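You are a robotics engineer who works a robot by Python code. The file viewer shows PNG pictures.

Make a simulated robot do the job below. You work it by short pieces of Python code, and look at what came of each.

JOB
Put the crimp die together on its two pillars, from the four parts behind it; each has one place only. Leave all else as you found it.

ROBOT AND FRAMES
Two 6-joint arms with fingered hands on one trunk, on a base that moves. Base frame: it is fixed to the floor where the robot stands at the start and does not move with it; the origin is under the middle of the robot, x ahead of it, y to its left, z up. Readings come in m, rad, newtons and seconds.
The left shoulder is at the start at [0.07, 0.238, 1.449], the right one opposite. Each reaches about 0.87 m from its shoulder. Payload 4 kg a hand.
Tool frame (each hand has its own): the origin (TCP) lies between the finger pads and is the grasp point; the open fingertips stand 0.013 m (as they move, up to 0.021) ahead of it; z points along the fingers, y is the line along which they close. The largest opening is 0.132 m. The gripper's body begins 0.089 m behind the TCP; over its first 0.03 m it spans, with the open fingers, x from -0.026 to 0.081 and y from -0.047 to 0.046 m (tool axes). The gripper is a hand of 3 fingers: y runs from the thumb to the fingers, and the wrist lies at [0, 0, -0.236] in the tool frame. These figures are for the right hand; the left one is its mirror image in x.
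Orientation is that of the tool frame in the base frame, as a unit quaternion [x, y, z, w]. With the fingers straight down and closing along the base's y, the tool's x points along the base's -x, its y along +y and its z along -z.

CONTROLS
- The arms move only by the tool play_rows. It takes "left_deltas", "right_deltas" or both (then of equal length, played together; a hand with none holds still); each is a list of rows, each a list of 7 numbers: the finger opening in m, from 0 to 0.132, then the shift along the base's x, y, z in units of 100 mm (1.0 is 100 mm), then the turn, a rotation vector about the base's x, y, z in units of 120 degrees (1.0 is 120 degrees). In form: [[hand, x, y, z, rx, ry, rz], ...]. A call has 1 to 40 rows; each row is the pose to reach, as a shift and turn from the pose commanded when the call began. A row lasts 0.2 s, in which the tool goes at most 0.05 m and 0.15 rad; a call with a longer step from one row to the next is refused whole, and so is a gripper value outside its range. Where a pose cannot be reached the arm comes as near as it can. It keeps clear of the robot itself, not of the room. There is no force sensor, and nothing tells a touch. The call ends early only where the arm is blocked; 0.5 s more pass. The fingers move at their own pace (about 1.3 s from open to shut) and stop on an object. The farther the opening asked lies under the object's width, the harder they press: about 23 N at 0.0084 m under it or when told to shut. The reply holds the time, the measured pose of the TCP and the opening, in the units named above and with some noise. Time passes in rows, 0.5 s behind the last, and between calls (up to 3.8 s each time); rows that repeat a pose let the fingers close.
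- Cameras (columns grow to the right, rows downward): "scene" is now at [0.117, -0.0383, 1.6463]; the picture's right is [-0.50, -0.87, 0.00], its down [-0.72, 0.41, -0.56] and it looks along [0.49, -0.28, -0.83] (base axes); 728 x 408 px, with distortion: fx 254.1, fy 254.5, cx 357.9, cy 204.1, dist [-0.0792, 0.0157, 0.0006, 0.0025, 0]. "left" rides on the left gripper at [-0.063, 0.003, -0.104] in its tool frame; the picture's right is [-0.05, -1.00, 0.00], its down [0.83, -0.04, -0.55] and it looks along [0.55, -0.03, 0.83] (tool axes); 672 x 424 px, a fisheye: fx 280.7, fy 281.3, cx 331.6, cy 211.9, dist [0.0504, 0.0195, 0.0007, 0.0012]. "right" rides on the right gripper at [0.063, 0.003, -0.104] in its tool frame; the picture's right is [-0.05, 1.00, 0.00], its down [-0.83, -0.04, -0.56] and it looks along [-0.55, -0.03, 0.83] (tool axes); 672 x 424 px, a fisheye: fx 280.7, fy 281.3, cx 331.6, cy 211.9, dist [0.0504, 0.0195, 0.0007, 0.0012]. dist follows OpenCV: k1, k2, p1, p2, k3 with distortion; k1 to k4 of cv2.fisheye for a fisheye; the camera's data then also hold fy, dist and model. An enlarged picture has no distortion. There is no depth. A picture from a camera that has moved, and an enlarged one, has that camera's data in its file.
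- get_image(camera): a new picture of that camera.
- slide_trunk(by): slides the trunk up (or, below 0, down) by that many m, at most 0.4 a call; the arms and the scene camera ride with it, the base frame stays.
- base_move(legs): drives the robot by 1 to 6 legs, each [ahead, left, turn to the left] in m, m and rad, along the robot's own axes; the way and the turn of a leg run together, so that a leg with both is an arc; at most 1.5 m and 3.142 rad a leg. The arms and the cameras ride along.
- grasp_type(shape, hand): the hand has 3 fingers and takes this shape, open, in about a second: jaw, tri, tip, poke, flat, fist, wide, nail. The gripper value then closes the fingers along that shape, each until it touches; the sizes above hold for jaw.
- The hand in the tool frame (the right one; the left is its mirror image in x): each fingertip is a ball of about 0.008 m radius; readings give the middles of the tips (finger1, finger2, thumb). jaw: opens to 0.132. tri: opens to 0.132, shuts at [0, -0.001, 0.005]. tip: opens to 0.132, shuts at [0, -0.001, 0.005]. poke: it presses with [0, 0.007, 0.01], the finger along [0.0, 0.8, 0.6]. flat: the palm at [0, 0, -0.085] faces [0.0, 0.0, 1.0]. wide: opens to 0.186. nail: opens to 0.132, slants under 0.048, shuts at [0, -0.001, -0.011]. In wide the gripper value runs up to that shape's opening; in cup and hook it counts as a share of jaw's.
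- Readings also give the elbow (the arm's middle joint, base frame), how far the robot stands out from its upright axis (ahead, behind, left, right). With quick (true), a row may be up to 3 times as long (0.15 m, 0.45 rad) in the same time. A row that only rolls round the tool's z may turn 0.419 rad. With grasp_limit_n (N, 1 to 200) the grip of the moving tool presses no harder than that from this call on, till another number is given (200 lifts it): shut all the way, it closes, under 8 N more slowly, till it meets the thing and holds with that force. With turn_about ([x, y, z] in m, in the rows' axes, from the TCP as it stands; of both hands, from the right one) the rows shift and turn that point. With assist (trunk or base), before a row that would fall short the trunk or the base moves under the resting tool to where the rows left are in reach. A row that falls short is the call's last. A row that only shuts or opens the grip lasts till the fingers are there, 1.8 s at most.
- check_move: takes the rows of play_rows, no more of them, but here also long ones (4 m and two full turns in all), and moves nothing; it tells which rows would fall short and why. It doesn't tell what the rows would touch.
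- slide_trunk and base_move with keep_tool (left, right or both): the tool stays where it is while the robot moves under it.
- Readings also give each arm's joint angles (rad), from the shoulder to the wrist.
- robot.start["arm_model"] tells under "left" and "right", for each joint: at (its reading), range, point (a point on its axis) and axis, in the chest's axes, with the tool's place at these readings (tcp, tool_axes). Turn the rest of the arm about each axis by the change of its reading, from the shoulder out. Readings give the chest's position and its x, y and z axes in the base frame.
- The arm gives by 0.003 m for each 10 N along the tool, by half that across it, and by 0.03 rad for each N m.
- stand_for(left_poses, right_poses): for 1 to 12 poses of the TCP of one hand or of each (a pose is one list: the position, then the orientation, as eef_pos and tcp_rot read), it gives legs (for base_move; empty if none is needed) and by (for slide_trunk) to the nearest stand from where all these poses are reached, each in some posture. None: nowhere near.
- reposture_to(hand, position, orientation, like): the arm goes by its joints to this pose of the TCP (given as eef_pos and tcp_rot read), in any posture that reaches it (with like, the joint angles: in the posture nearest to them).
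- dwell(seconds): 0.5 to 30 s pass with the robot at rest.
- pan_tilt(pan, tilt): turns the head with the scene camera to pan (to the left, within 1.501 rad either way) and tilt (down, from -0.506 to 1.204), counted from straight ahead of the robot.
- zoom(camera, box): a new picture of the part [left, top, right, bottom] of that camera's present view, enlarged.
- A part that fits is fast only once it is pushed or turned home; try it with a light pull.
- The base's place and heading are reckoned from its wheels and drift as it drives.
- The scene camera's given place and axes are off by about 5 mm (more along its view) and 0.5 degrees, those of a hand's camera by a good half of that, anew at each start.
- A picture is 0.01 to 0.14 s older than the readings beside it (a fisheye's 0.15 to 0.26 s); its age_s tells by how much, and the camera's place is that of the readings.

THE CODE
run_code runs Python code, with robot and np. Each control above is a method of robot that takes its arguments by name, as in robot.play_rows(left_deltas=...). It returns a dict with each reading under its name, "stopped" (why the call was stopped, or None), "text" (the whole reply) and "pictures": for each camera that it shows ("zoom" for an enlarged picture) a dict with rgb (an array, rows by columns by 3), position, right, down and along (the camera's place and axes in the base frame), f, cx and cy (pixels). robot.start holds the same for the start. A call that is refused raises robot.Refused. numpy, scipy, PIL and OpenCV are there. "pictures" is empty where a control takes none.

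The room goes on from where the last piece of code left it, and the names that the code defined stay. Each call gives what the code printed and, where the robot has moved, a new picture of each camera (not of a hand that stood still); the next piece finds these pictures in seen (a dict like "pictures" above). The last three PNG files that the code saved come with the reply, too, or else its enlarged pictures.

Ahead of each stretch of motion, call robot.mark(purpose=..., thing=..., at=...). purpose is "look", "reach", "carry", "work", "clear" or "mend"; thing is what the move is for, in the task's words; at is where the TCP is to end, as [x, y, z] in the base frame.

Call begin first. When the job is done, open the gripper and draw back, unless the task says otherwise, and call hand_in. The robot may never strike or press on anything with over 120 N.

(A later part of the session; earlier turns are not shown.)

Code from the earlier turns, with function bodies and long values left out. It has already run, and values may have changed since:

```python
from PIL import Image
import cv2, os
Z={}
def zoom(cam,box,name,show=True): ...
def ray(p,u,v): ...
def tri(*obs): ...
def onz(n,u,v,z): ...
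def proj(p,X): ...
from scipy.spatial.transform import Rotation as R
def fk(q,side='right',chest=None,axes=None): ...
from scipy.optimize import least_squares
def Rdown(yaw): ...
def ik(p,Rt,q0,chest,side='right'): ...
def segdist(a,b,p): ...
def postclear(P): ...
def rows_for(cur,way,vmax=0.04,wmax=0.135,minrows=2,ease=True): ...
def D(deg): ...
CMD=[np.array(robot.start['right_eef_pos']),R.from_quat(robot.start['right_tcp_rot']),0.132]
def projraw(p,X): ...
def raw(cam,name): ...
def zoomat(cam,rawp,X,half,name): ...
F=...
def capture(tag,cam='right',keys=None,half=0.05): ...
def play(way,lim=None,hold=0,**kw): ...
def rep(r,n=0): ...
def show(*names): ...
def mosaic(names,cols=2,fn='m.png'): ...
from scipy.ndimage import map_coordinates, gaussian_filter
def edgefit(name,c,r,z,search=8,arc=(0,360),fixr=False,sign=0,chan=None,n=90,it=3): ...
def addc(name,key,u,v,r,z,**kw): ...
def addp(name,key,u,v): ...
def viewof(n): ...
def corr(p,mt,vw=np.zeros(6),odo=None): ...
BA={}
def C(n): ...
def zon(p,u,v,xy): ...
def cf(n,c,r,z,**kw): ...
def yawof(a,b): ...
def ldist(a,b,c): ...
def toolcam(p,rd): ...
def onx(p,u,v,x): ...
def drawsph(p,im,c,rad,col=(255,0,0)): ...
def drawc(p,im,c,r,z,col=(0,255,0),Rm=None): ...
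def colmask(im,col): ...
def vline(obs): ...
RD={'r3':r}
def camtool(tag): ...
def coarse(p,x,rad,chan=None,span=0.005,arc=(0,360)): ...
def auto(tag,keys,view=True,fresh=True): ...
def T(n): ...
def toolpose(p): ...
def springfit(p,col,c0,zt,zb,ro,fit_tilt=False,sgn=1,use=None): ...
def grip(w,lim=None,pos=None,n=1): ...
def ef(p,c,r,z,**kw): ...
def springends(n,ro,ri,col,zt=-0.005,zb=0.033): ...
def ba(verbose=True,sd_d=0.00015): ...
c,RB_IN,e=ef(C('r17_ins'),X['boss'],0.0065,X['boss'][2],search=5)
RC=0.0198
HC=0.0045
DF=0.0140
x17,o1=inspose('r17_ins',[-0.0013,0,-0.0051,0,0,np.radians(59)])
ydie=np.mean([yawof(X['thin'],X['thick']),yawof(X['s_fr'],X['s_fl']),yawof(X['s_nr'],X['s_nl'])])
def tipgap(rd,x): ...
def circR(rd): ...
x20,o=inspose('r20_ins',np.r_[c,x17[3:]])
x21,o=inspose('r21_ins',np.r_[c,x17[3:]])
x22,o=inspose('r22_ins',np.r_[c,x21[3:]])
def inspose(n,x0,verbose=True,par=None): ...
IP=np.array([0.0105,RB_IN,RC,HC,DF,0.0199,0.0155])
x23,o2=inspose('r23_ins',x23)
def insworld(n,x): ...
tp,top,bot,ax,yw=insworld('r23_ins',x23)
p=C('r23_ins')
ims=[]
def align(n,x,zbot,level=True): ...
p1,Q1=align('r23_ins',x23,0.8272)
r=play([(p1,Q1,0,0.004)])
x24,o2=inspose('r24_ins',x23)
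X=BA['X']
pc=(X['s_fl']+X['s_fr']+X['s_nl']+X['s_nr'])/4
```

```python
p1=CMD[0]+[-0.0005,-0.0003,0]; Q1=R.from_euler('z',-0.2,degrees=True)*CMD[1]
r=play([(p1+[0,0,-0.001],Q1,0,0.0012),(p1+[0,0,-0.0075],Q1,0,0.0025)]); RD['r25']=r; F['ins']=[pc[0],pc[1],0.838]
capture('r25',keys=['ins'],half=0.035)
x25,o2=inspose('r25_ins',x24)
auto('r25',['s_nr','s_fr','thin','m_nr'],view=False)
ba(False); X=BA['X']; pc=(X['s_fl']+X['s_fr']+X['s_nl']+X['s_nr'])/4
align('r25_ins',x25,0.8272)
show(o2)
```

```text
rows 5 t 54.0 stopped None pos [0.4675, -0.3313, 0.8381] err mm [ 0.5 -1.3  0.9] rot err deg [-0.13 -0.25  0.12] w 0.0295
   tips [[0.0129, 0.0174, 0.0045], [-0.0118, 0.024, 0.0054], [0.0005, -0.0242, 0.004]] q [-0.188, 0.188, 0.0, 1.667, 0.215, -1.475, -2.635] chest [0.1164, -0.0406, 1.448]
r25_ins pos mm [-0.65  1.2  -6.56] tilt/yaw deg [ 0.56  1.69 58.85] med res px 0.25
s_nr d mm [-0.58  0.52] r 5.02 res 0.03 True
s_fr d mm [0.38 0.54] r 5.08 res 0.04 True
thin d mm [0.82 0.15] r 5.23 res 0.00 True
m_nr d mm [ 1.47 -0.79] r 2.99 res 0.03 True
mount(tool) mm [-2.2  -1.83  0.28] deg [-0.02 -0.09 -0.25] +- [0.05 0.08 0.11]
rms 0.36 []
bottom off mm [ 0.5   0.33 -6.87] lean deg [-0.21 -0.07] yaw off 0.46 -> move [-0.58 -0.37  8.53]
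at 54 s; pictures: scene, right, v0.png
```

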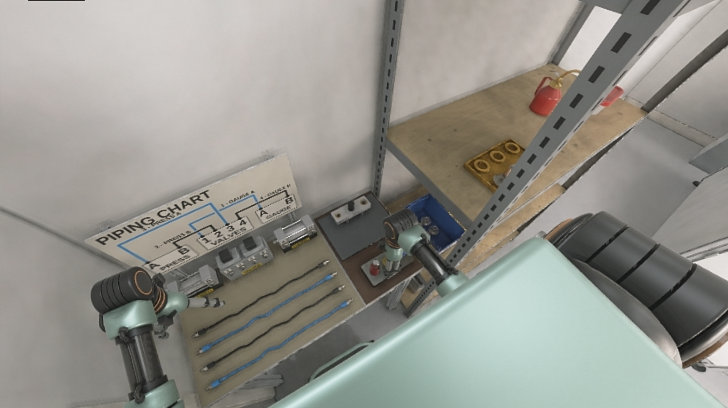

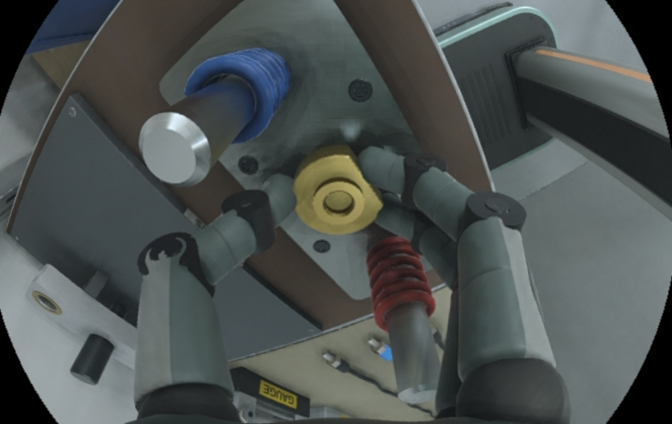

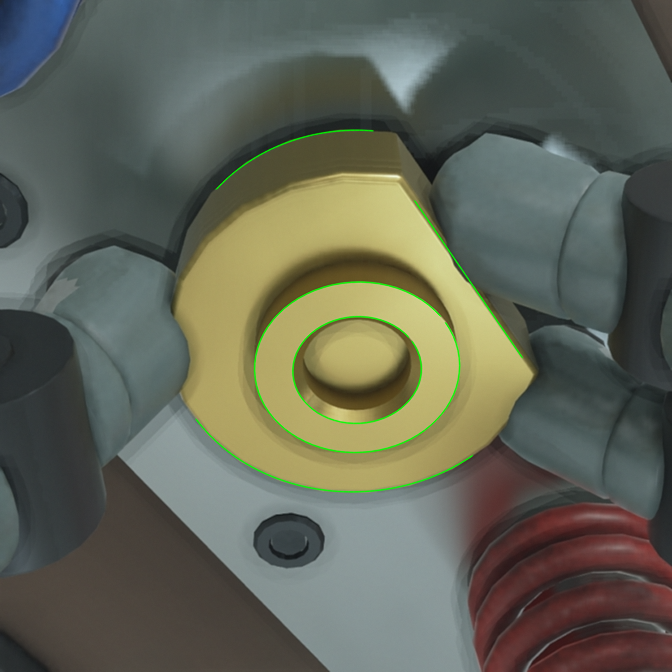

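```python
robot.mark(purpose='clear',thing='brass die insert',at=[0.467,-0.331,0.839])
rows=[[0.045,0,0,0.008,0,0,0]]*3
r=robot.play_rows(right_deltas=rows); CMD[0]=CMD[0]+[0,0,0.0008]; CMD[2]=0.045; rep(r,3); RD['r26']=r; F['ins']=[pc[0],pc[1],0.834]
capture('r26',keys=['ins'],half=0.035)
best=None
for z in(-0.006,-0.004,-0.002,0.0):
    c=coarse(T('r26_ins'),np.r_[x25[:2],z],0.0105,span=0.003); xx,oo=inspose('r26_ins',np.r_[c,x25[3:]])
x26,o2=inspose('r26_ins',xx)
auto('r26',['s_nr','s_fr','thin','m_nr','s_fl'],view=False)
ba(False); X=BA['X']; pc=(X['s_fl']+X['s_fr']+X['s_nl']+X['s_nr'])/4
align('r26_ins',x26,0.8272); print(insworld('r26_ins',x26))
show(o2)
```

```text
rows 3 t 55.6 stopped None pos [0.4686, -0.3316, 0.8388] err mm [ 1.6 -1.6  0.8] rot err deg [-0.13 -0.25  0.12] w 0.0446
   tips [[0.012, 0.0303, 0.0054], [-0.012, 0.0295, 0.0056], [-0.0012, -0.0315, 0.0041]] q [-0.185, 0.188, 0.0, 1.667, 0.215, -1.477, -2.635] chest [0.1164, -0.0404, 1.448]
r26_ins pos mm [ 0.39  1.8  -1.87] tilt/yaw deg [ 0.51  1.28 58.83] med res px 0.25
r26_ins pos mm [ 0.39  1.8  -1.87] tilt/yaw deg [ 0.51  1.28 58.82] med res px 0.25
r26_ins pos mm [ 0.39  1.8  -1.87] tilt/yaw deg [ 0.52  1.28 58.76] med res px 0.25
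r26_ins pos mm [ 0.39  1.8  -1.87] tilt/yaw deg [ 0.52  1.28 58.82] med res px 0.25
r26_ins pos mm [ 0.39  1.8  -1.87] tilt/yaw deg [ 0.52  1.27 58.82] med res px 0.25
s_nr d mm [ 0.65 -0.6 ] r 4.99 res 0.03 True
s_fr d mm [ 1.27 -0.6 ] r 4.99 res 0.04 True
thin d mm [ 1.57 -0.78] r 5.12 res 0.00 True
m_nr d mm [ 1.67 -1.39] r 2.97 res 0.03 True
s_fl d mm [ 1.14 -0.22] r 5.06 res 0.04 True
mount(tool) mm [-2.25 -1.8   0.4 ] deg [-0.03 -0.09 -0.26] +- [0.05 0.08 0.11]
rms 0.36 []
bottom off mm [  0.36   0.51 -10.75] lean deg [-0.01  0.31] yaw off 0.47 -> move [-0.37 -0.39 12.44]
(array([ 0.4676, -0.3302,  0.8391]), array([ 0.4658, -0.3297,  0.841 ]), array([ 0.4658, -0.3296,  0.8148]), array([-0.0002,  0.0055, -1.    ]), np.float64(3.020122680988891))
at 56 s; pictures: scene, right, v0.png
```

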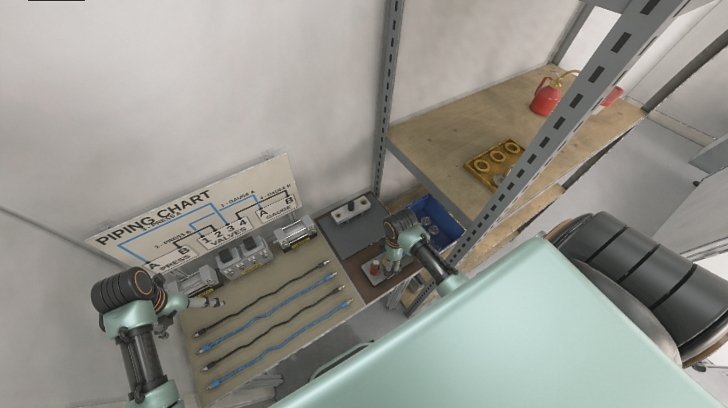

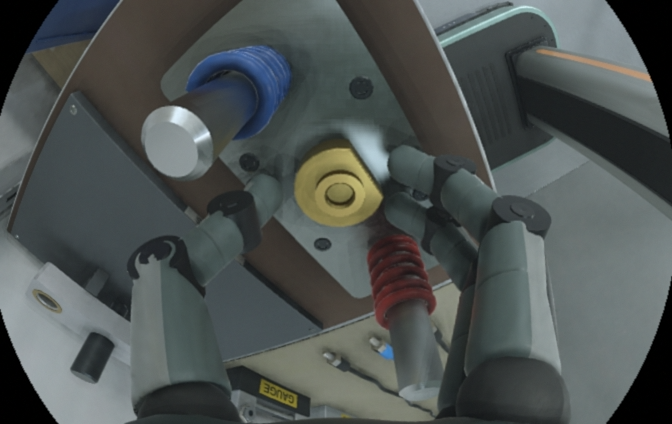

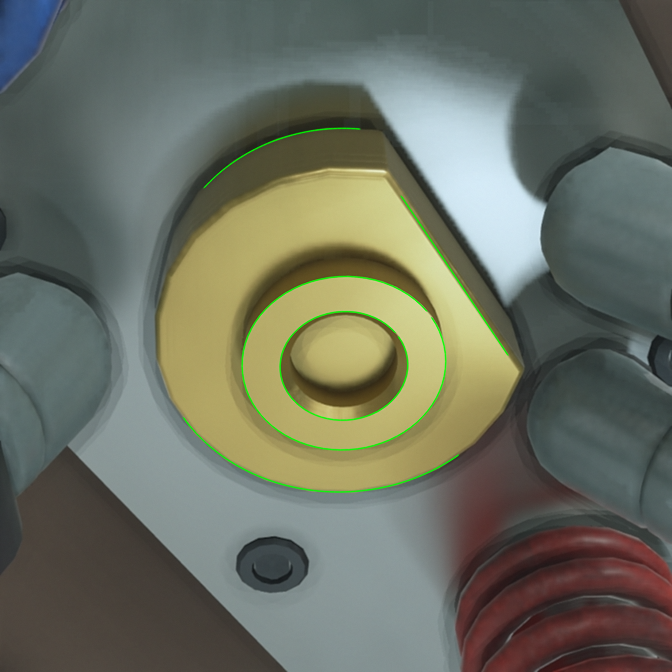

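```python
def fitz(p,c,r,z0,arc,search=8):
    best=[]
    for z in np.arange(z0-0.003,z0+0.003,0.0001):
        t=np.radians(np.linspace(arc[0],arc[1],60)); uv=proj(p,np.c_[c[0]+r*np.cos(t),c[1]+r*np.sin(t),np.full(60,z)])
        g=gaussian_filter(p['rgb'].astype(float).sum(2),1.2); gy,gx=np.gradient(g)
        best.append((map_coordinates(np.hypot(gx,gy),[uv[:,1],uv[:,0]],order=1).mean(),z))
    return max(best)
for n,arc in(('r13_pocket',(-40,60)),('r_pocket',(-50,50)),('r1_pocket',(-130,-60))):
    p=C(n); c,rr,e=ef(p,pc,0.0162,0.8251,arc=(-120,120)); print(n,'floor',fitz(p,c,rr,0.8145,arc))
for k in('fl_l','fl_r','s_fl','s_nr','m_nr','m_nl','boss','if_l'): print(k,X[k])
Z['r26_edge']=robot.zoom(camera='right',box=[300,125,390,215])['pictures']['zoom']
zoomat('scene',raw('scene','s26'),np.r_[pc[:2],0.83],0.06,'s26_p')
show('r26_edge','s26_p')
```

```text
[ 465.52 -330.03  825.1 ] r 16.30 res 0.03
r13_pocket floor (np.float64(11.233855860550237), np.float64(0.8146999999999996))
   [ 465.69 -330.03  825.1 ] r 16.29 res 0.04
r_pocket floor (np.float64(8.960254482673625), np.float64(0.8149999999999996))
   [ 465.44 -330.16  825.1 ] r 16.28 res 0.04
r1_pocket floor (np.float64(10.346520558039812), np.float64(0.8115))
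fl_l [ 0.4542 -0.3184  0.8252]
fl_r [ 0.4552 -0.3426  0.8252]
s_fl [ 0.4941 -0.2988  0.8255]
s_nr [ 0.4368 -0.3614  0.8254]
m_nr [ 0.5727 -0.4435  0.8114]
m_nl [ 0.5621 -0.2077  0.8116]
boss [ 0.6291 -0.3354  0.8374]
if_l [ 0.6199 -0.3179  0.8329]
at 56 s; pictures: v0.png, v1.png
```

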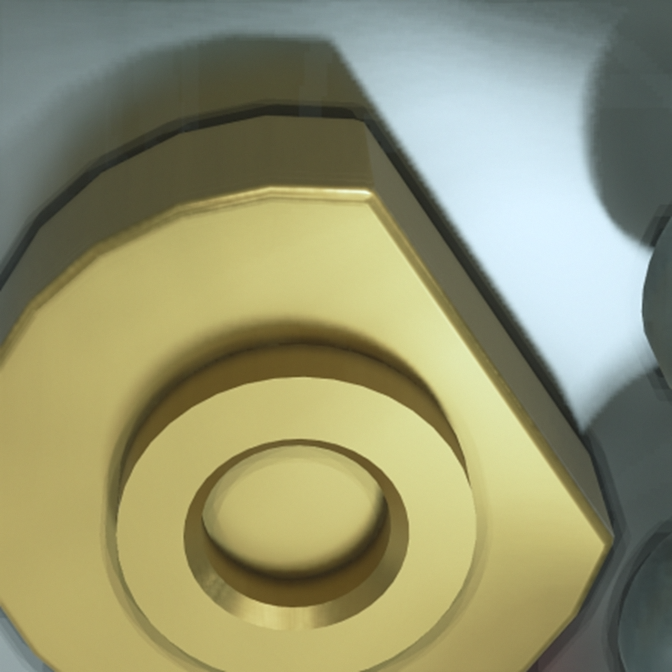

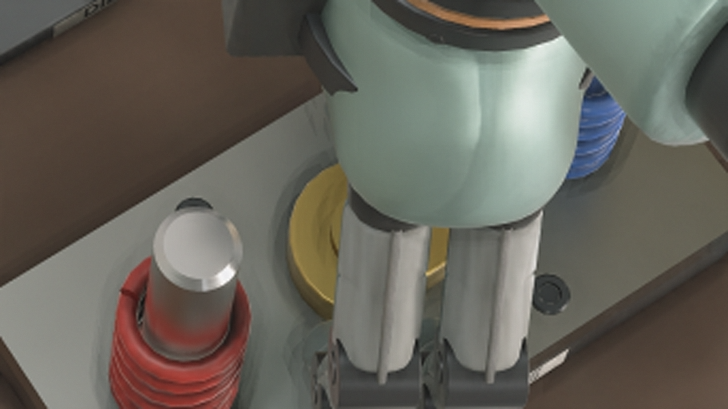

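```python
sh=(X['bigb']+X['smallb'])/2; print(sh)
c0=CMD[0].copy(); Q0=CMD[1]
robot.mark(purpose='reach',thing='top plate',at=[sh[0],sh[1],0.912])
way=[([c0[0],c0[1],0.928],D(61),0.045,0.03),([c0[0]+0.03,c0[1],0.945],D(55),0.046,0.03),([0.66,-0.322,0.935],D(12),0.046),([sh[0],sh[1],0.912],D(2.5),0.046,0.03)]
print(robot.check_move(right_deltas=rows_for(CMD,way))['text'])
r=play(way); RD['r27']=r
F['shank']=[sh[0],sh[1],0.875]
capture('r27',keys=['shank','bigb','smallb'],half=0.045); capture('s27','scene',keys=['pocket','shank'],half=0.06)
auto('r27',['bigb','smallb','m_nr','m_nl'])
show('r27_shank','s27_pocket')
```

```text
[ 0.7053 -0.3194  0.8539]
every row is in reach
right fingertips at the last pose, as now bent (base frame): [[0.692, -0.291, 0.907], [0.716, -0.29, 0.907], [0.707, -0.351, 0.909]]
rows 13 t 58.7 stopped None pos [0.7036, -0.3196, 0.9116] err mm [-1.7 -0.2 -0.4] rot err deg [-0.34 -0.12 -0.09] w 0.045
   tips [[0.0119, 0.0306, 0.005], [-0.012, 0.0295, 0.0056], [-0.0006, -0.0326, 0.0039]] q [0.595, 0.073, 0.0, 0.908, 0.054, -1.499, -1.658] chest [0.1166, -0.0407, 1.4479]
bigb d mm [0.36 0.05] r 14.65 res 0.04 True
smallb d mm [0.1  0.75] r 12.14 res 0.03 True
m_nr not in view
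m_nl not in view
at 59 s; pictures: scene, right, auto.png, v0.png, v1.png
```

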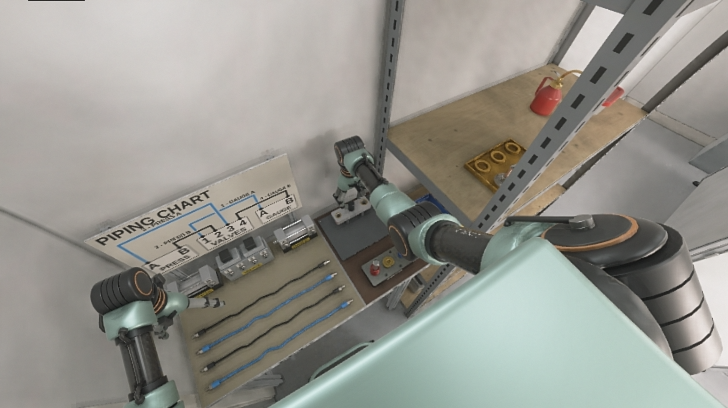

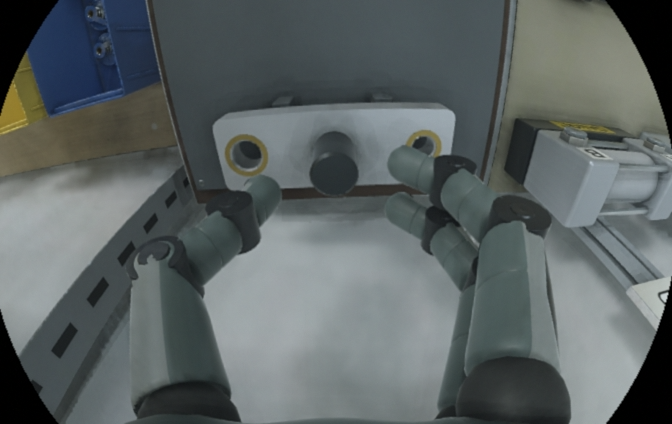

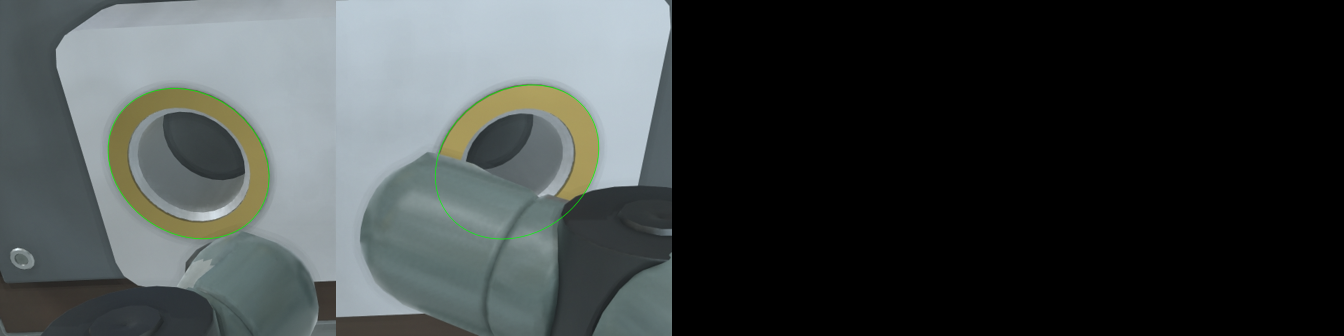

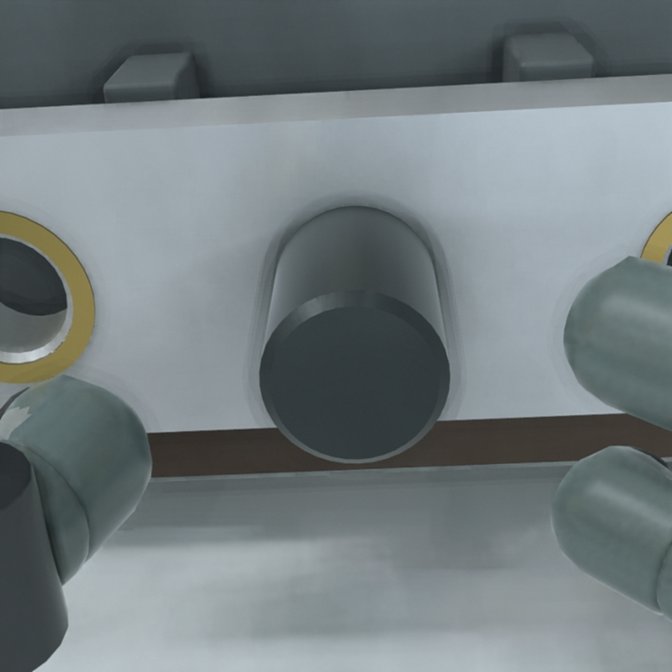

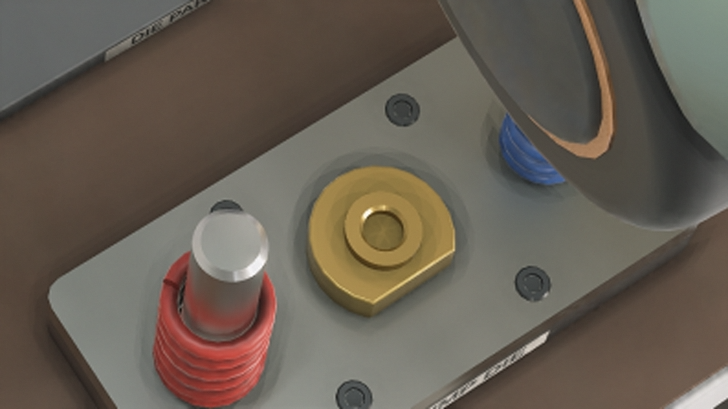

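```python
auto('r27',['m_fr'],view=False)
ba(False); X=BA['X']; sh=(X['bigb']+X['smallb'])/2; ypl=yawof(X['bigb'],X['smallb']); print(sh,ypl,np.linalg.norm(X['bigb']-X['smallb']))
p=C('r27_shank'); tp,tr=toolpose(p); print('tool',tp,np.degrees((tr*CMD[1].inv()).as_rotvec()))
zp=sh[2]-0.0003
c,rs,e=ef(p,sh,0.0125,zp,arc=(120,240),search=10)
for z in(0.887,0.889,0.891): ef(p,onz(p,355,381,z),0.0112,z,search=6)
print(tri((p,355,382),(C('r2_bigb'),357,132),(C('r1_smallb'),1128-672,577),(C('r_parts'),353,523)))
Rp=R.from_euler('z',ypl,degrees=True)
def loc(P): return Rp.inv().apply(P-sh)*1e3
print('near top',loc(onz(p,10,136,zp)),loc(onz(p,660,102,zp)),'far top',loc(onz(p,160,433,zp)),loc(onz(p,600,415,zp)))
print('ends',loc(onz(C('r2_smallb'),870-672,35,zp)),loc(onz(C('r2_bigb'),350,540,zp)))
for n in('r2_bigb','r10_fbigb','r27_fbigb'): 
    ef(C(n),X['bigb'],0.0112,sh[2],search=5,chan=[1,0,-1],sign=1)
ef(C('r2_smallb'),X['smallb'],0.0087,sh[2],search=5,chan=[1,0,-1],sign=1);
ef(C('r27_fbigb'),X['bigb'],0.0100,sh[2]-0.0015,search=10,arc=(-60,60));
Z['r27_wide']=robot.zoom(camera='right',box=[205,85,465,215])['pictures']['zoom']
show('r27_wide')
```

```text
m_fr d mm [ 0.81 -0.17] r 2.93 res 0.03 True
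mount(tool) mm [-2.26 -1.85  0.4 ] deg [-0.03 -0.08 -0.27] +- [0.05 0.08 0.11]
rms 0.36 []
[ 0.7053 -0.3193  0.854 ] 2.608661733776103 0.11205155289995232
tool [ 0.7026 -0.3185  0.9124] [-0.3669 -0.0833 -0.1497]
   [ 704.66 -319.25  853.71] r 11.91 res 0.04
   [ 706.39 -319.28  887.  ] r 11.22 res 0.00
   [ 705.39 -319.28  889.  ] r 11.04 res 0.00
   [ 704.39 -319.27  891.  ] r 10.87 res 0.00
(array([ 0.7057, -0.3191,  0.8883]), [0.0004664852027368808, 0.0001707858490444293, 0.00047549173276991325, 0.0001745252634852432])
near top [-25.1055 -49.1834  -0.3   ] [-25.0881  44.9507  -0.3   ] far top [ 25.1581 -34.5564  -0.3   ] [25.2419 40.3599 -0.3   ]
ends [-12.2012  74.7216  -0.3   ] [  2.1063 -74.6704  -0.3   ]
   [ 707.71 -375.13  854.01] r 11.00 res 0.04
   [ 707.81 -375.26  854.01] r 11.02 res 0.03
   [ 707.69 -375.19  854.01] r 11.01 res 0.04
   [ 702.76 -263.39  854.01] r 8.56 res 0.00
   [ 707.73 -375.2   852.51] r 9.72 res 0.01
at 59 s; pictures: v0.png
```

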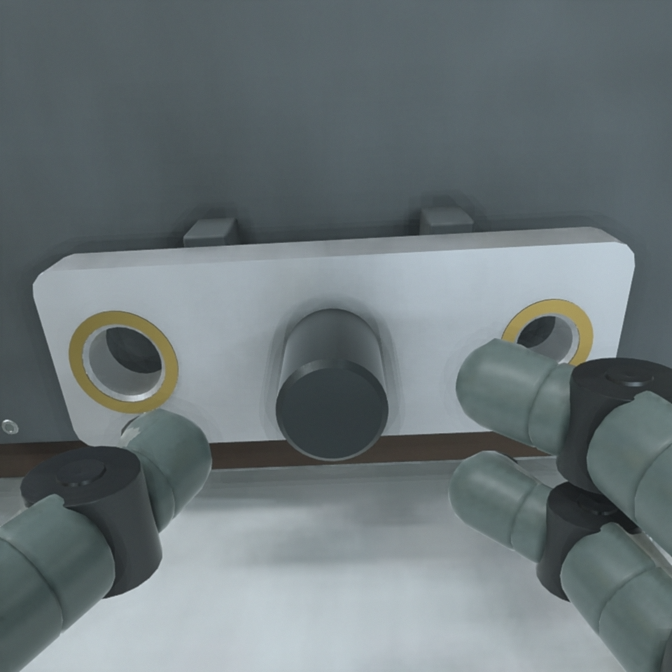

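```python
p1=CMD[0]+[0.0025,-0.002,0]; p1[2]=0.8785
Q1=R.from_rotvec(np.radians([0.3,0.1,0]))*CMD[1]
robot.mark(purpose='reach',thing='top plate',at=[sh[0],sh[1],0.879])
r=play([(p1,Q1,0.046,0.012)]); RD['r28']=r
def plate_zooms(tag):
    raw('right',tag)
    for nm,box in(('L',[190,95,310,215]),('M',[275,120,395,240]),('R',[365,80,485,200])):
        Z[tag+'_'+nm]=robot.zoom(camera='right',box=box)['pictures']['zoom']
plate_zooms('r28')
def platemodel(x):
    """origin: centre of plate top; tool-like axes: +x toward camera side, +y small bushing, +z down"""
    Rm=R.from_rotvec(x[3:]).as_matrix()
    def arc(cy,r,z,a0,a1,n): t=np.radians(np.linspace(a0,a1,n)); return np.c_[r*np.cos(t),cy+r*np.sin(t),np.full(n,z)]
    s=np.linspace(-0.068,0.068,90); e=np.linspace(0.002,0.019,20)
    out={'shank':arc(0,0.011,-0.035,0,355,72),'base':arc(0,0.012,0.0003,-50,50,30),'near':np.c_[np.full(90,0.0251),s,np.full(90,0.0003)],'low':np.c_[np.full(90,0.0251),s,np.full(90,0.0183)],
         'big':arc(-0.056,0.0145,0,-110,80,60),'bigi':arc(-0.056,0.011,0,-110,80,50),'small':arc(0.056,0.012,0,-30,70,30),'endL':np.c_[e,np.full(20,-0.0748),np.full(20,0.0003)],'endR':np.c_[e,np.full(20,0.0748),np.full(20,0.0003)]}
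    return {k:o@Rm.T+x[:3] for k,o in out.items()}
def platepose(tag,x0,searches=(25,12,6,3,3),skip=(),verbose=True):
    x=np.array(x0,float); cams=[T(tag+'_'+nm) for nm in'LMR']; ims=[gaussian_filter(p['rgb'].astype(float),(1,1,0)) for p in cams]
    for search in searches:
        dat=[]
        for p,im in zip(cams,ims):
            for k,P in platemodel(x).items():
                if k in skip: continue
                a=proj(p,P); tg=np.gradient(a,axis=0); nn=np.c_[tg[:,1],-tg[:,0]]; nn/=np.linalg.norm(nn,axis=1)[:,None]
                ok=(a.min(1)>search+2)&(a.max(1)<670-search)
                if not ok.any(): continue
                s=np.arange(-search,search+.01,0.25); xy=a[:,None]+s[None,:,None]*nn[:,None]
                prof=np.stack([map_coordinates(im[...,j],[xy[...,1],xy[...,0]],order=1,mode='nearest') for j in range(3)],-1)
                g=gaussian_filter(np.linalg.norm(np.gradient(prof,axis=1),axis=2),(0,2)); j=g.argmax(1); ok&=(j>0)&(j<len(s)-1)&(g.max(1)>0.4)
                dat.append((p,k,ok,xy[np.arange(len(a)),j],nn))
        def f(y):
            M=platemodel(y); return np.concatenate([np.sum((proj(p,M[k])-E)*N,1)[ok] for p,k,ok,E,N in dat])
        so=least_squares(f,x,loss='cauchy',f_scale=max(0.6,search/5),x_scale=[1e-3]*3+[1e-2]*3); x=so.x
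    out=[]
    for p in cams:
        o=p['rgb'].copy()
        for k,P in platemodel(x).items():
            if k not in skip: cv2.polylines(o,[np.int32(proj(p,P)*16)],False,(0,255,0),1,cv2.LINE_AA,4)
        out.append(o)
    if verbose: print(tag,'plate pos mm',(x[:3]*1e3).round(2),'rot deg',np.degrees(x[3:]).round(2),'med res px',np.median(np.abs(so.fun)).round(2),len(so.fun))
    return x,out
c=coarse(T('r28_M'),np.array([0,0.001,-0.010]),0.011); print(c)
x28,o=platepose('r28',np.r_[c[0],c[1],0.025,0,0,0])
mosaic(o,cols=3)
```

```text
rows 4 t 60.0 stopped None pos [0.707, -0.3222, 0.8785] err mm [-0.8 -0.8  0. ] rot err deg [-0.3  -0.33 -0.09] w 0.045
   tips [[0.0119, 0.0306, 0.005], [-0.012, 0.0295, 0.0056], [-0.0006, -0.0326, 0.0039]] q [0.661, 0.077, 0.0, 0.689, 0.063, -1.347, -1.677] chest [0.1166, -0.0406, 1.4479]
[ 0.004   0.0028 -0.01  ]
r28 plate pos mm [ 3.32  2.79 26.24] rot deg [-0.01  0.38 -0.08] med res px 0.49 348
at 60 s; pictures: scene, right
```

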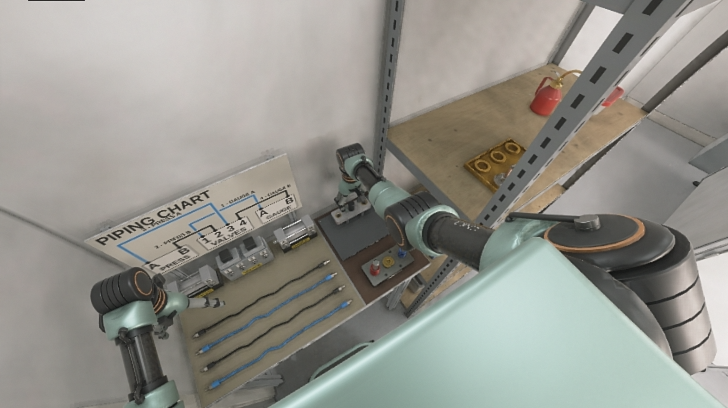

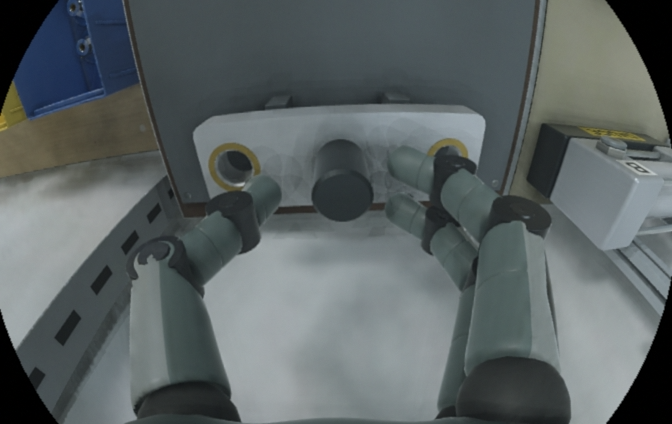

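```python
def show3(o): Image.fromarray(cv2.resize(np.hstack(o),None,fx=0.66,fy=0.66,interpolation=cv2.INTER_AREA)).save('p3.png')
show3(o)
```

```text
at 60 s; pictures: p3.png
```

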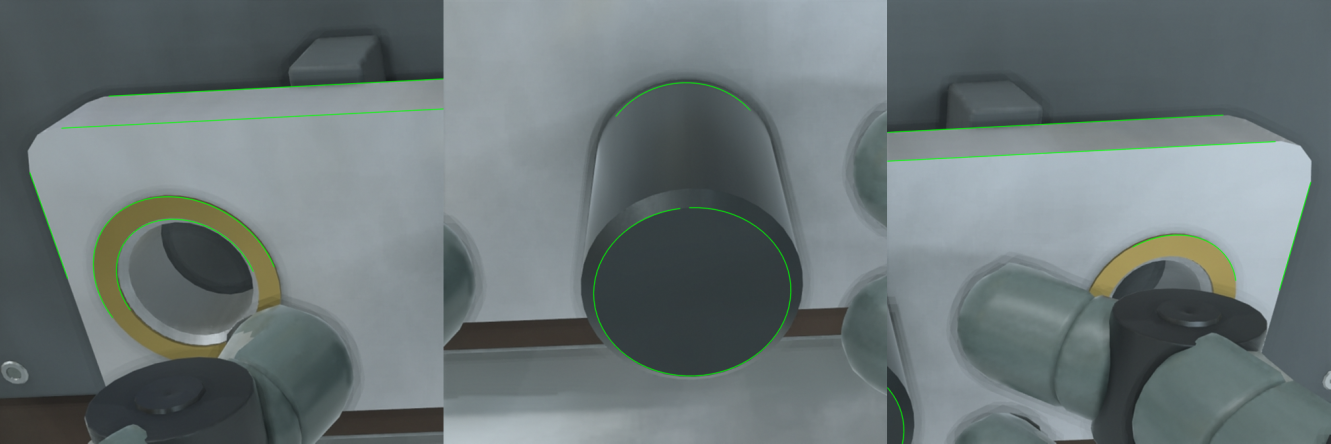

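```python
d=CMD[1].apply([0.0030,0.0015,0]); p1=CMD[0]+[d[0],d[1],-0.0008]
r=grip(0.0,pos=p1,n=7); RD['r29']=r
plate_zooms('r29')
c=coarse(T('r29_M'),np.array([0,0.001,-0.009]),0.011); print(c)
x29,o=platepose('r29',np.r_[c[0],c[1],0.026,x28[3:]])
print('tip to shank',circR(r)-12)
show3(o)
```

```text
rows 8 t 63.5 stopped None pos [0.7055, -0.3213, 0.8794] err mm [ 0.8 -1.3  1.7] rot err deg [-0.18 -0.33 -0.09] w 0.0162
   tips [[0.0116, 0.0153, 0.0059], [-0.013, 0.0166, 0.0055], [0.0004, -0.0165, 0.0044]] q [0.646, 0.077, 0.0, 0.716, 0.065, -1.356, -1.674] chest [0.1167, -0.0406, 1.4479]
[-0.0012  0.0015 -0.009 ]
r29 plate pos mm [-0.15  1.43 25.04] rot deg [ 0.03  0.4  -0.13] med res px 0.49 384
tip to shank 6.609842962789379
at 64 s; pictures: scene, right, p3.png
```

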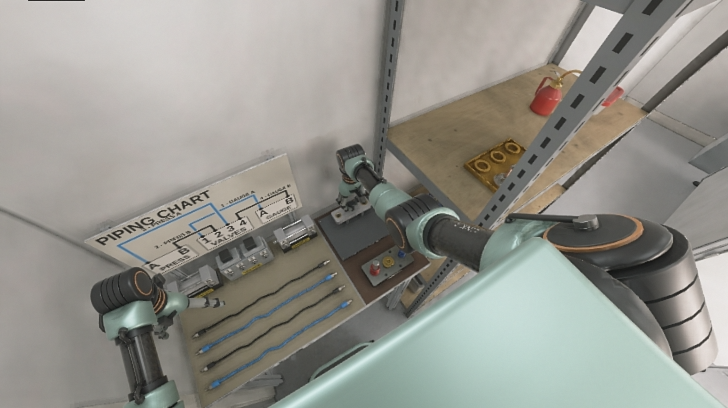

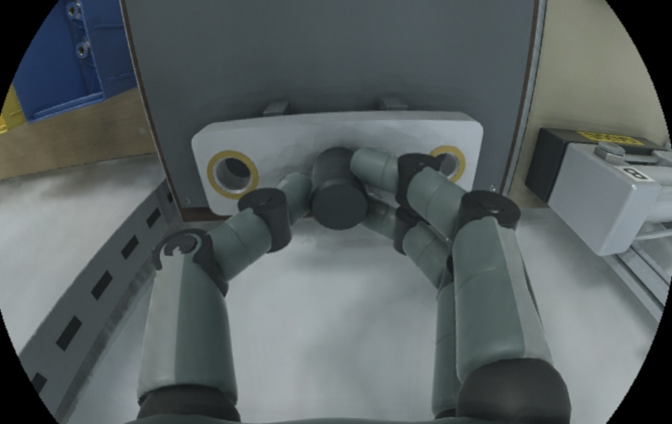

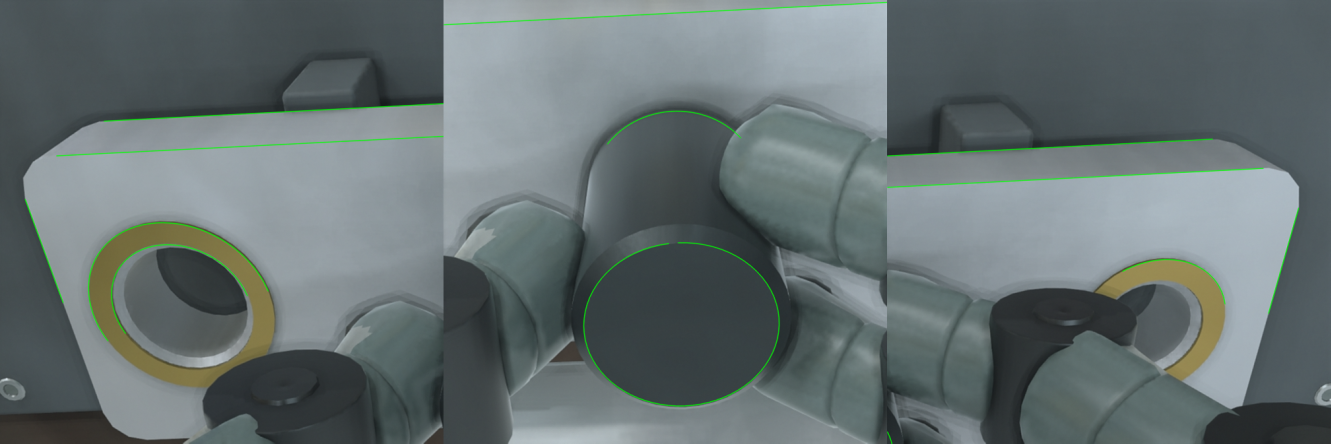

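```python
robot.mark(purpose='carry',thing='top plate',at=[pc[0],pc[1],0.911])
r=play([(CMD[0]+[-0.001,0,0.028],CMD[1],0,0.008)]); RD['r30']=r
plate_zooms('r30')
x30,o=platepose('r30',x29)
print('tip to shank',circR(r)-12)
show3(o)
```

```text
rows 5 t 65.0 stopped None pos [0.704, -0.3208, 0.9067] err mm [ 0.3 -0.8  1. ] rot err deg [-0.3  -0.21 -0.09] w 0.0157
   tips [[0.0116, 0.0153, 0.0059], [-0.0121, 0.016, 0.0059], [0.0002, -0.0158, 0.0033]] q [0.6, 0.079, 0.0, 0.883, 0.066, -1.48, -1.665] chest [0.1188, -0.041, 1.4481]
r30 plate pos mm [ 0.01  1.15 25.35] rot deg [ 0.86  1.21 -0.63] med res px 0.5 357
tip to shank 5.970548273972309
at 65 s; pictures: scene, right, p3.png
```

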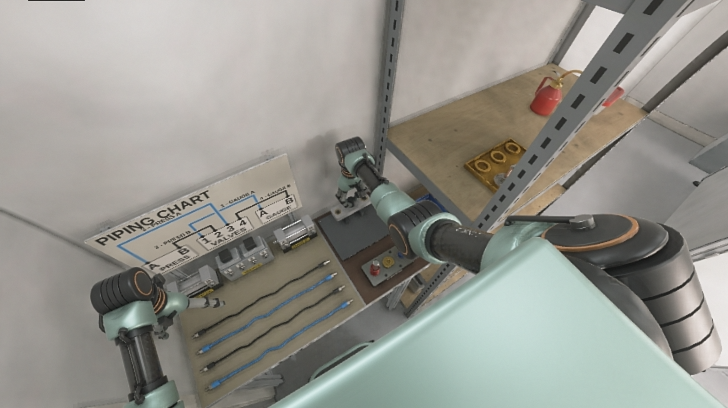

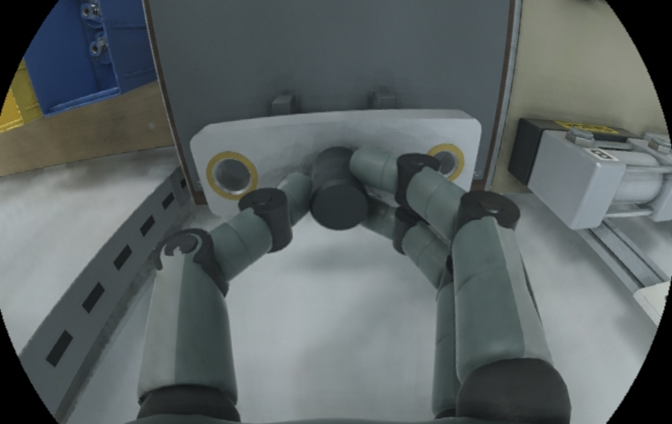

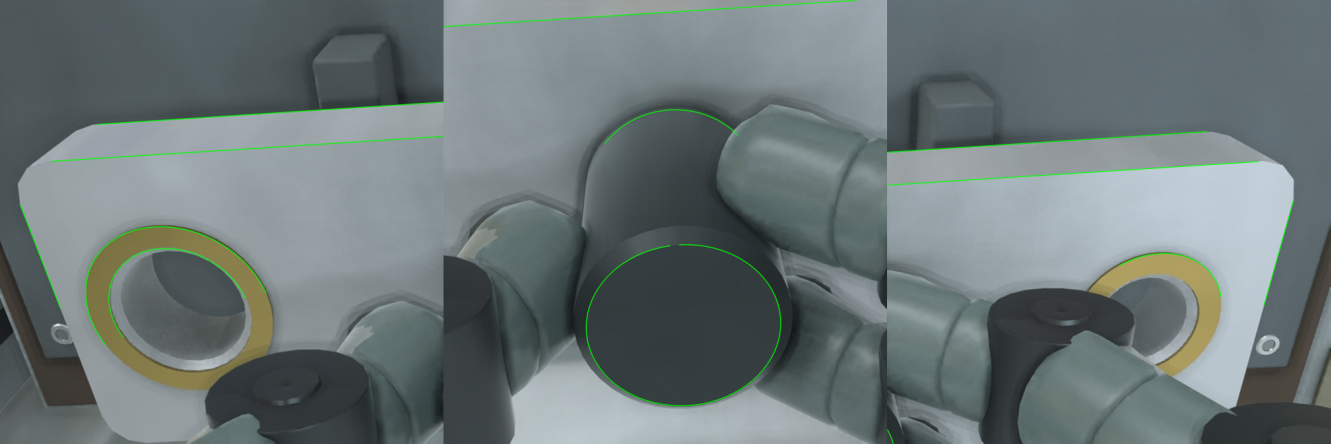

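```python
pm=(X['thick']+X['thin'])/2; print(pm,X['thick'],X['thin'])
tilt=R.from_rotvec([x30[3],x30[4],0]).inv()
Qe=D(-176.9)*tilt
lowc=x30[:3]+R.from_rotvec(x30[3:]).apply([0,0,0.0183])
tg=np.r_[pm[:2],X['thick'][2]+0.012]-Qe.apply(lowc)+[0,0.0008,0]; print(tg)
way=[([0.68,-0.321,0.93],D(-8),0,0.025),([0.60,-0.325,0.968],D(-75),0),([0.485,-0.329,0.969],D(-160)*tilt,0),(tg,Qe,0)]
rows=rows_for(CMD,way); print(len(rows),np.array(rows)[[0,-2,-1]])
print(robot.check_move(right_deltas=rows)['text'])
```

```text
[ 0.4654 -0.3301  0.9044] [ 0.4629 -0.2742  0.9074] [ 0.4679 -0.3861  0.9014]
[ 0.4659 -0.3278  0.9631]
25 [[ 0.     -0.0844 -0.0035  0.0864 -0.0009 -0.0002 -0.0311]
 [ 0.     -2.3362 -0.0803  0.5867 -0.0159 -0.0085 -1.4638]
 [ 0.     -2.3785 -0.0776  0.5736 -0.0165 -0.0081 -1.4949]]
every row is in reach
right fingertips at the last pose, as now bent (base frame): [[0.479, -0.343, 0.959], [0.455, -0.345, 0.958], [0.465, -0.313, 0.96]]
at 65 s; pictures: scene
```

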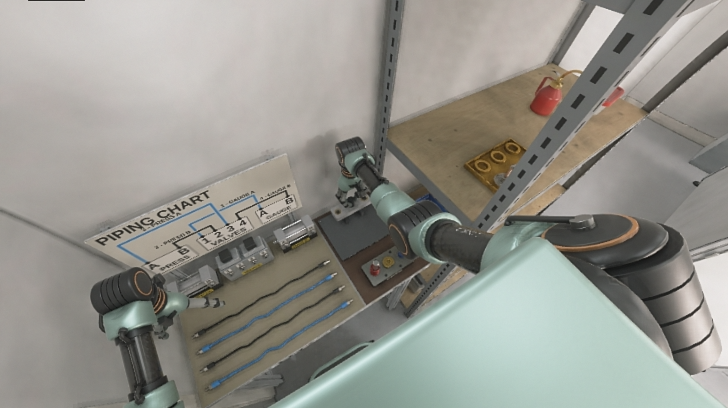

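```python
r=play(way); RD['r31']=r
plate_zooms('r31')
x31,o=platepose('r31',x30)
print('tip to shank',circR(r)-12)
capture('s31','scene',keys=['pocket'],half=0.075)
show3(o); show('s31_pocket')
```

```text
rows 25 t 70.9 stopped None pos [0.4676, -0.3281, 0.9619] err mm [ 1.7 -0.3 -1.2] rot err deg [0.43 0.21 0.22] w 0.0157
   tips [[0.0119, 0.0141, 0.0052], [-0.0121, 0.016, 0.0059], [0.0002, -0.0158, 0.0033]] q [-0.166, 0.239, 0.0, 2.044, 0.239, -1.887, 1.623] chest [0.1172, -0.0407, 1.4486]
r31 plate pos mm [ 0.05  0.97 25.54] rot deg [ 1.23  1.57 -0.9 ] med res px 0.24 379
tip to shank 5.812150485908656
at 71 s; pictures: scene, right, p3.png, v0.png
```

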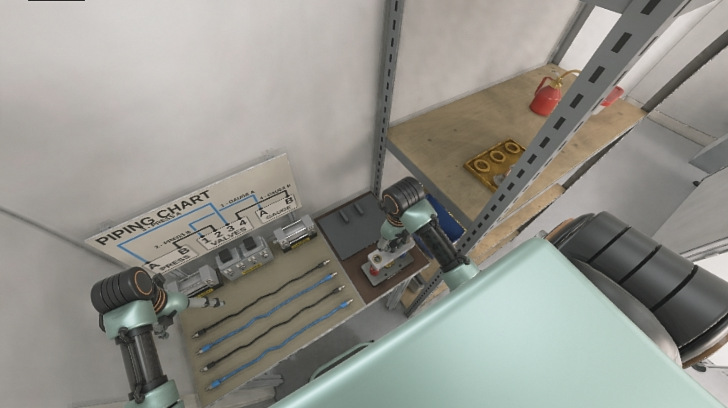

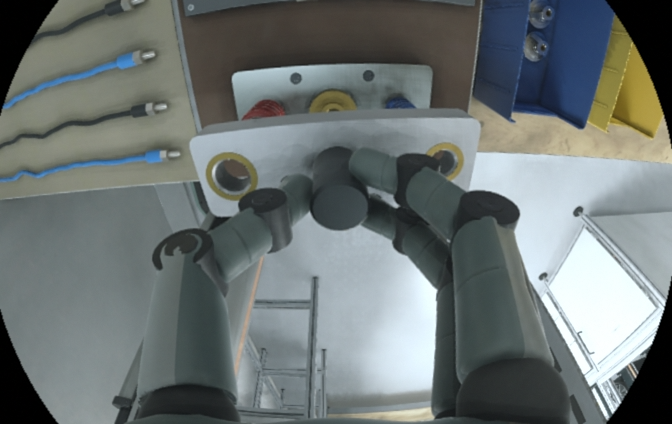

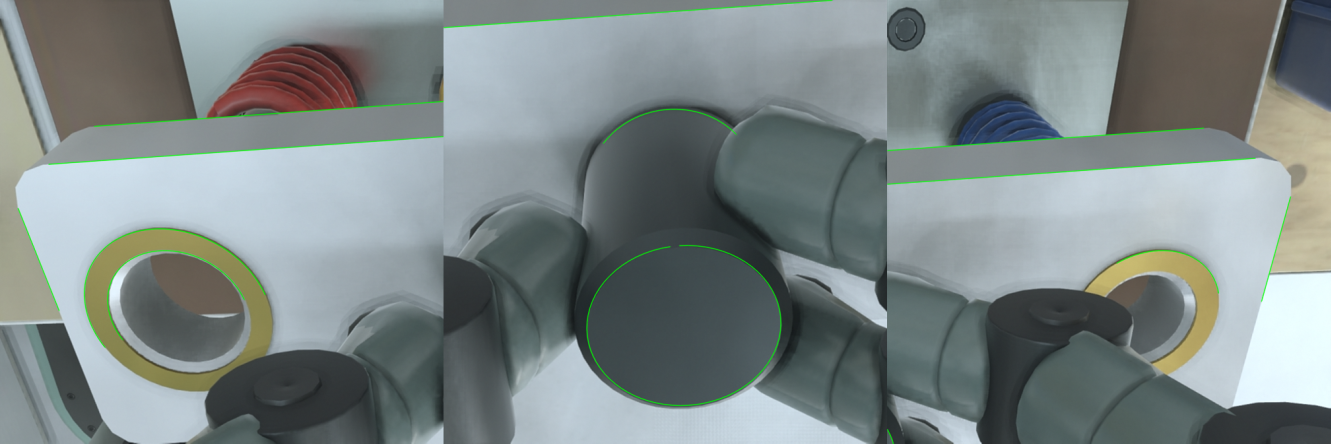

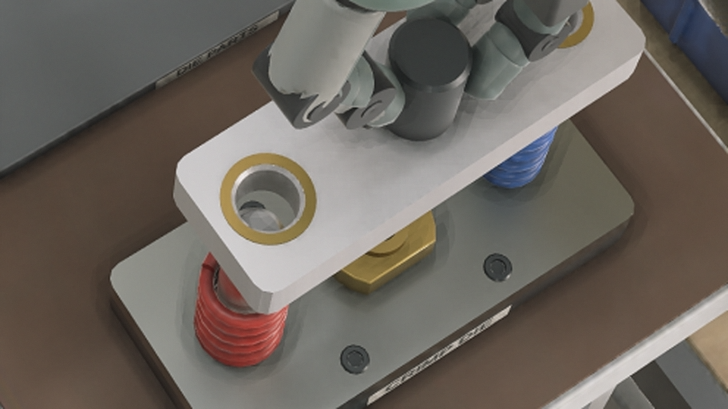

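```python
auto('r31',['s_fl','s_fr','m_nl','m_nr'])
ba(False); X=BA['X']; print(BA['vw']['r31'])
def plateworld(tag,x):
    tp,tr=toolpose(C(tag+'_M')); Rm=tr*R.from_rotvec(x[3:]); o=tp+tr.apply(x[:3])
    big=o+Rm.apply([0,-0.056,0.0183]); sm=o+Rm.apply([0,0.056,0.0183]); ax=Rm.apply([0,0,1])
    print('tcp',tp,'plate top centre',o,'lean deg',np.degrees(ax[:2]).round(2),'yaw off',round(yawof(sm,big)-yawof(X['thin'],X['thick']),2))
    print(' big bore low end - pillar top mm',((big-X['thick'])*1e3).round(2),' small',((sm-X['thin'])*1e3).round(2))
    return tp,o,big,sm,ax
def platealign(tag,x,zlow):
    tp,o,big,sm,ax=plateworld(tag,x); dR=R.from_rotvec([-ax[1],ax[0],np.radians(yawof(X['thin'],X['thick'])-yawof(sm,big))])
    mid=(big+sm)/2; pm=(X['thick']+X['thin'])/2; ntp=np.r_[pm[:2],zlow]+dR.apply(tp-mid); print(' move',((ntp-tp)*1e3).round(2),np.degrees(dR.as_rotvec()).round(2))
    return CMD[0]+ntp-tp,dR*CMD[1]
p1,Q1=platealign('r31',x31,X['thick'][2]+0.002)
```

```text
s_fl d mm [-0.29  0.74] r 4.92 res 0.02 True
s_fr d mm [-0.26  0.78] r 4.93 res 0.02 True
m_nl d mm [-0.68  0.46] r 2.81 res 0.04 True
m_nr d mm [-0.34  0.98] r 2.87 res 0.03 True
mount(tool) mm [-2.27 -1.65  0.49] deg [-0.02 -0.1  -0.26] +- [0.05 0.08 0.1 ]
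rms 0.36 []
[ 0.0001 -0.0006  0.0004  0.0004 -0.0006 -0.0009]
tcp [ 0.4659 -0.3292  0.9639] plate top centre [ 0.4653 -0.3304  0.9384] lean deg [0.03 0.78] yaw off 1.64
 big bore low end - pillar top mm [-1.64 -0.26 13.5 ]  small [ 1.56 -0.09 18.04]
 move [  0.1    0.76 -10.76] [-0.78  0.03 -1.64]
at 71 s; pictures: auto.png
```

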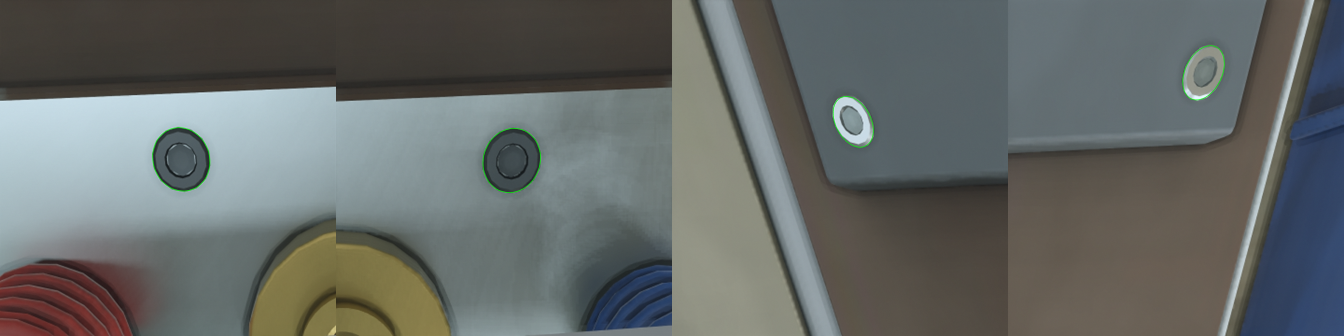

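```python
r=play([(p1,Q1,0,0.005)]); RD['r32']=r
plate_zooms('r32')
x32,o=platepose('r32',x31,searches=(10,5,3,3))
auto('r32',['s_fl','s_fr','m_nl','m_nr'],view=False)
ba(False); X=BA['X']
p1,Q1=platealign('r32',x32,X['thick'][2]+0.002)
zoomat('scene',raw('scene','s32'),X['thick']+[0,0,0.015],0.05,'s32_b')
show('s32_b')
```

```text
rows 4 t 72.2 stopped None pos [0.4664, -0.3278, 0.9538] err mm [ 0.4 -0.8  1.5] rot err deg [ 0.39  0.48 -0.2 ] w 0.0157
   tips [[0.0119, 0.0141, 0.0052], [-0.0121, 0.016, 0.0059], [0.0002, -0.0158, 0.0033]] q [-0.171, 0.213, 0.0, 2.021, 0.197, -1.868, 1.637] chest [0.1172, -0.0406, 1.4486]
r32 plate pos mm [ 0.08  1.1  25.65] rot deg [ 1.25  1.59 -0.92] med res px 0.2 378
s_fl d mm [-0.8  -0.33] r 4.96 res 0.02 True
s_fr d mm [-1.12 -0.76] r 4.97 res 0.03 True
m_nl d mm [-0.05 -0.37] r 2.84 res 0.03 True
m_nr d mm [-1.13 -1.59] r 2.89 res 0.04 True
mount(tool) mm [-2.17 -1.69  0.37] deg [-0.02 -0.1  -0.28] +- [0.05 0.08 0.1 ]
rms 0.36 []
tcp [ 0.4648 -0.3276  0.9541] plate top centre [ 0.4642 -0.3293  0.9285] lean deg [-0.07  0.1 ] yaw off -0.1
 big bore low end - pillar top mm [-1.    0.84  2.83]  small [-1.2   0.82  8.68]
 move [ 1.04 -0.75 -0.73] [-0.1  -0.07  0.1 ]
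at 72 s; pictures: scene, right, v0.png
```

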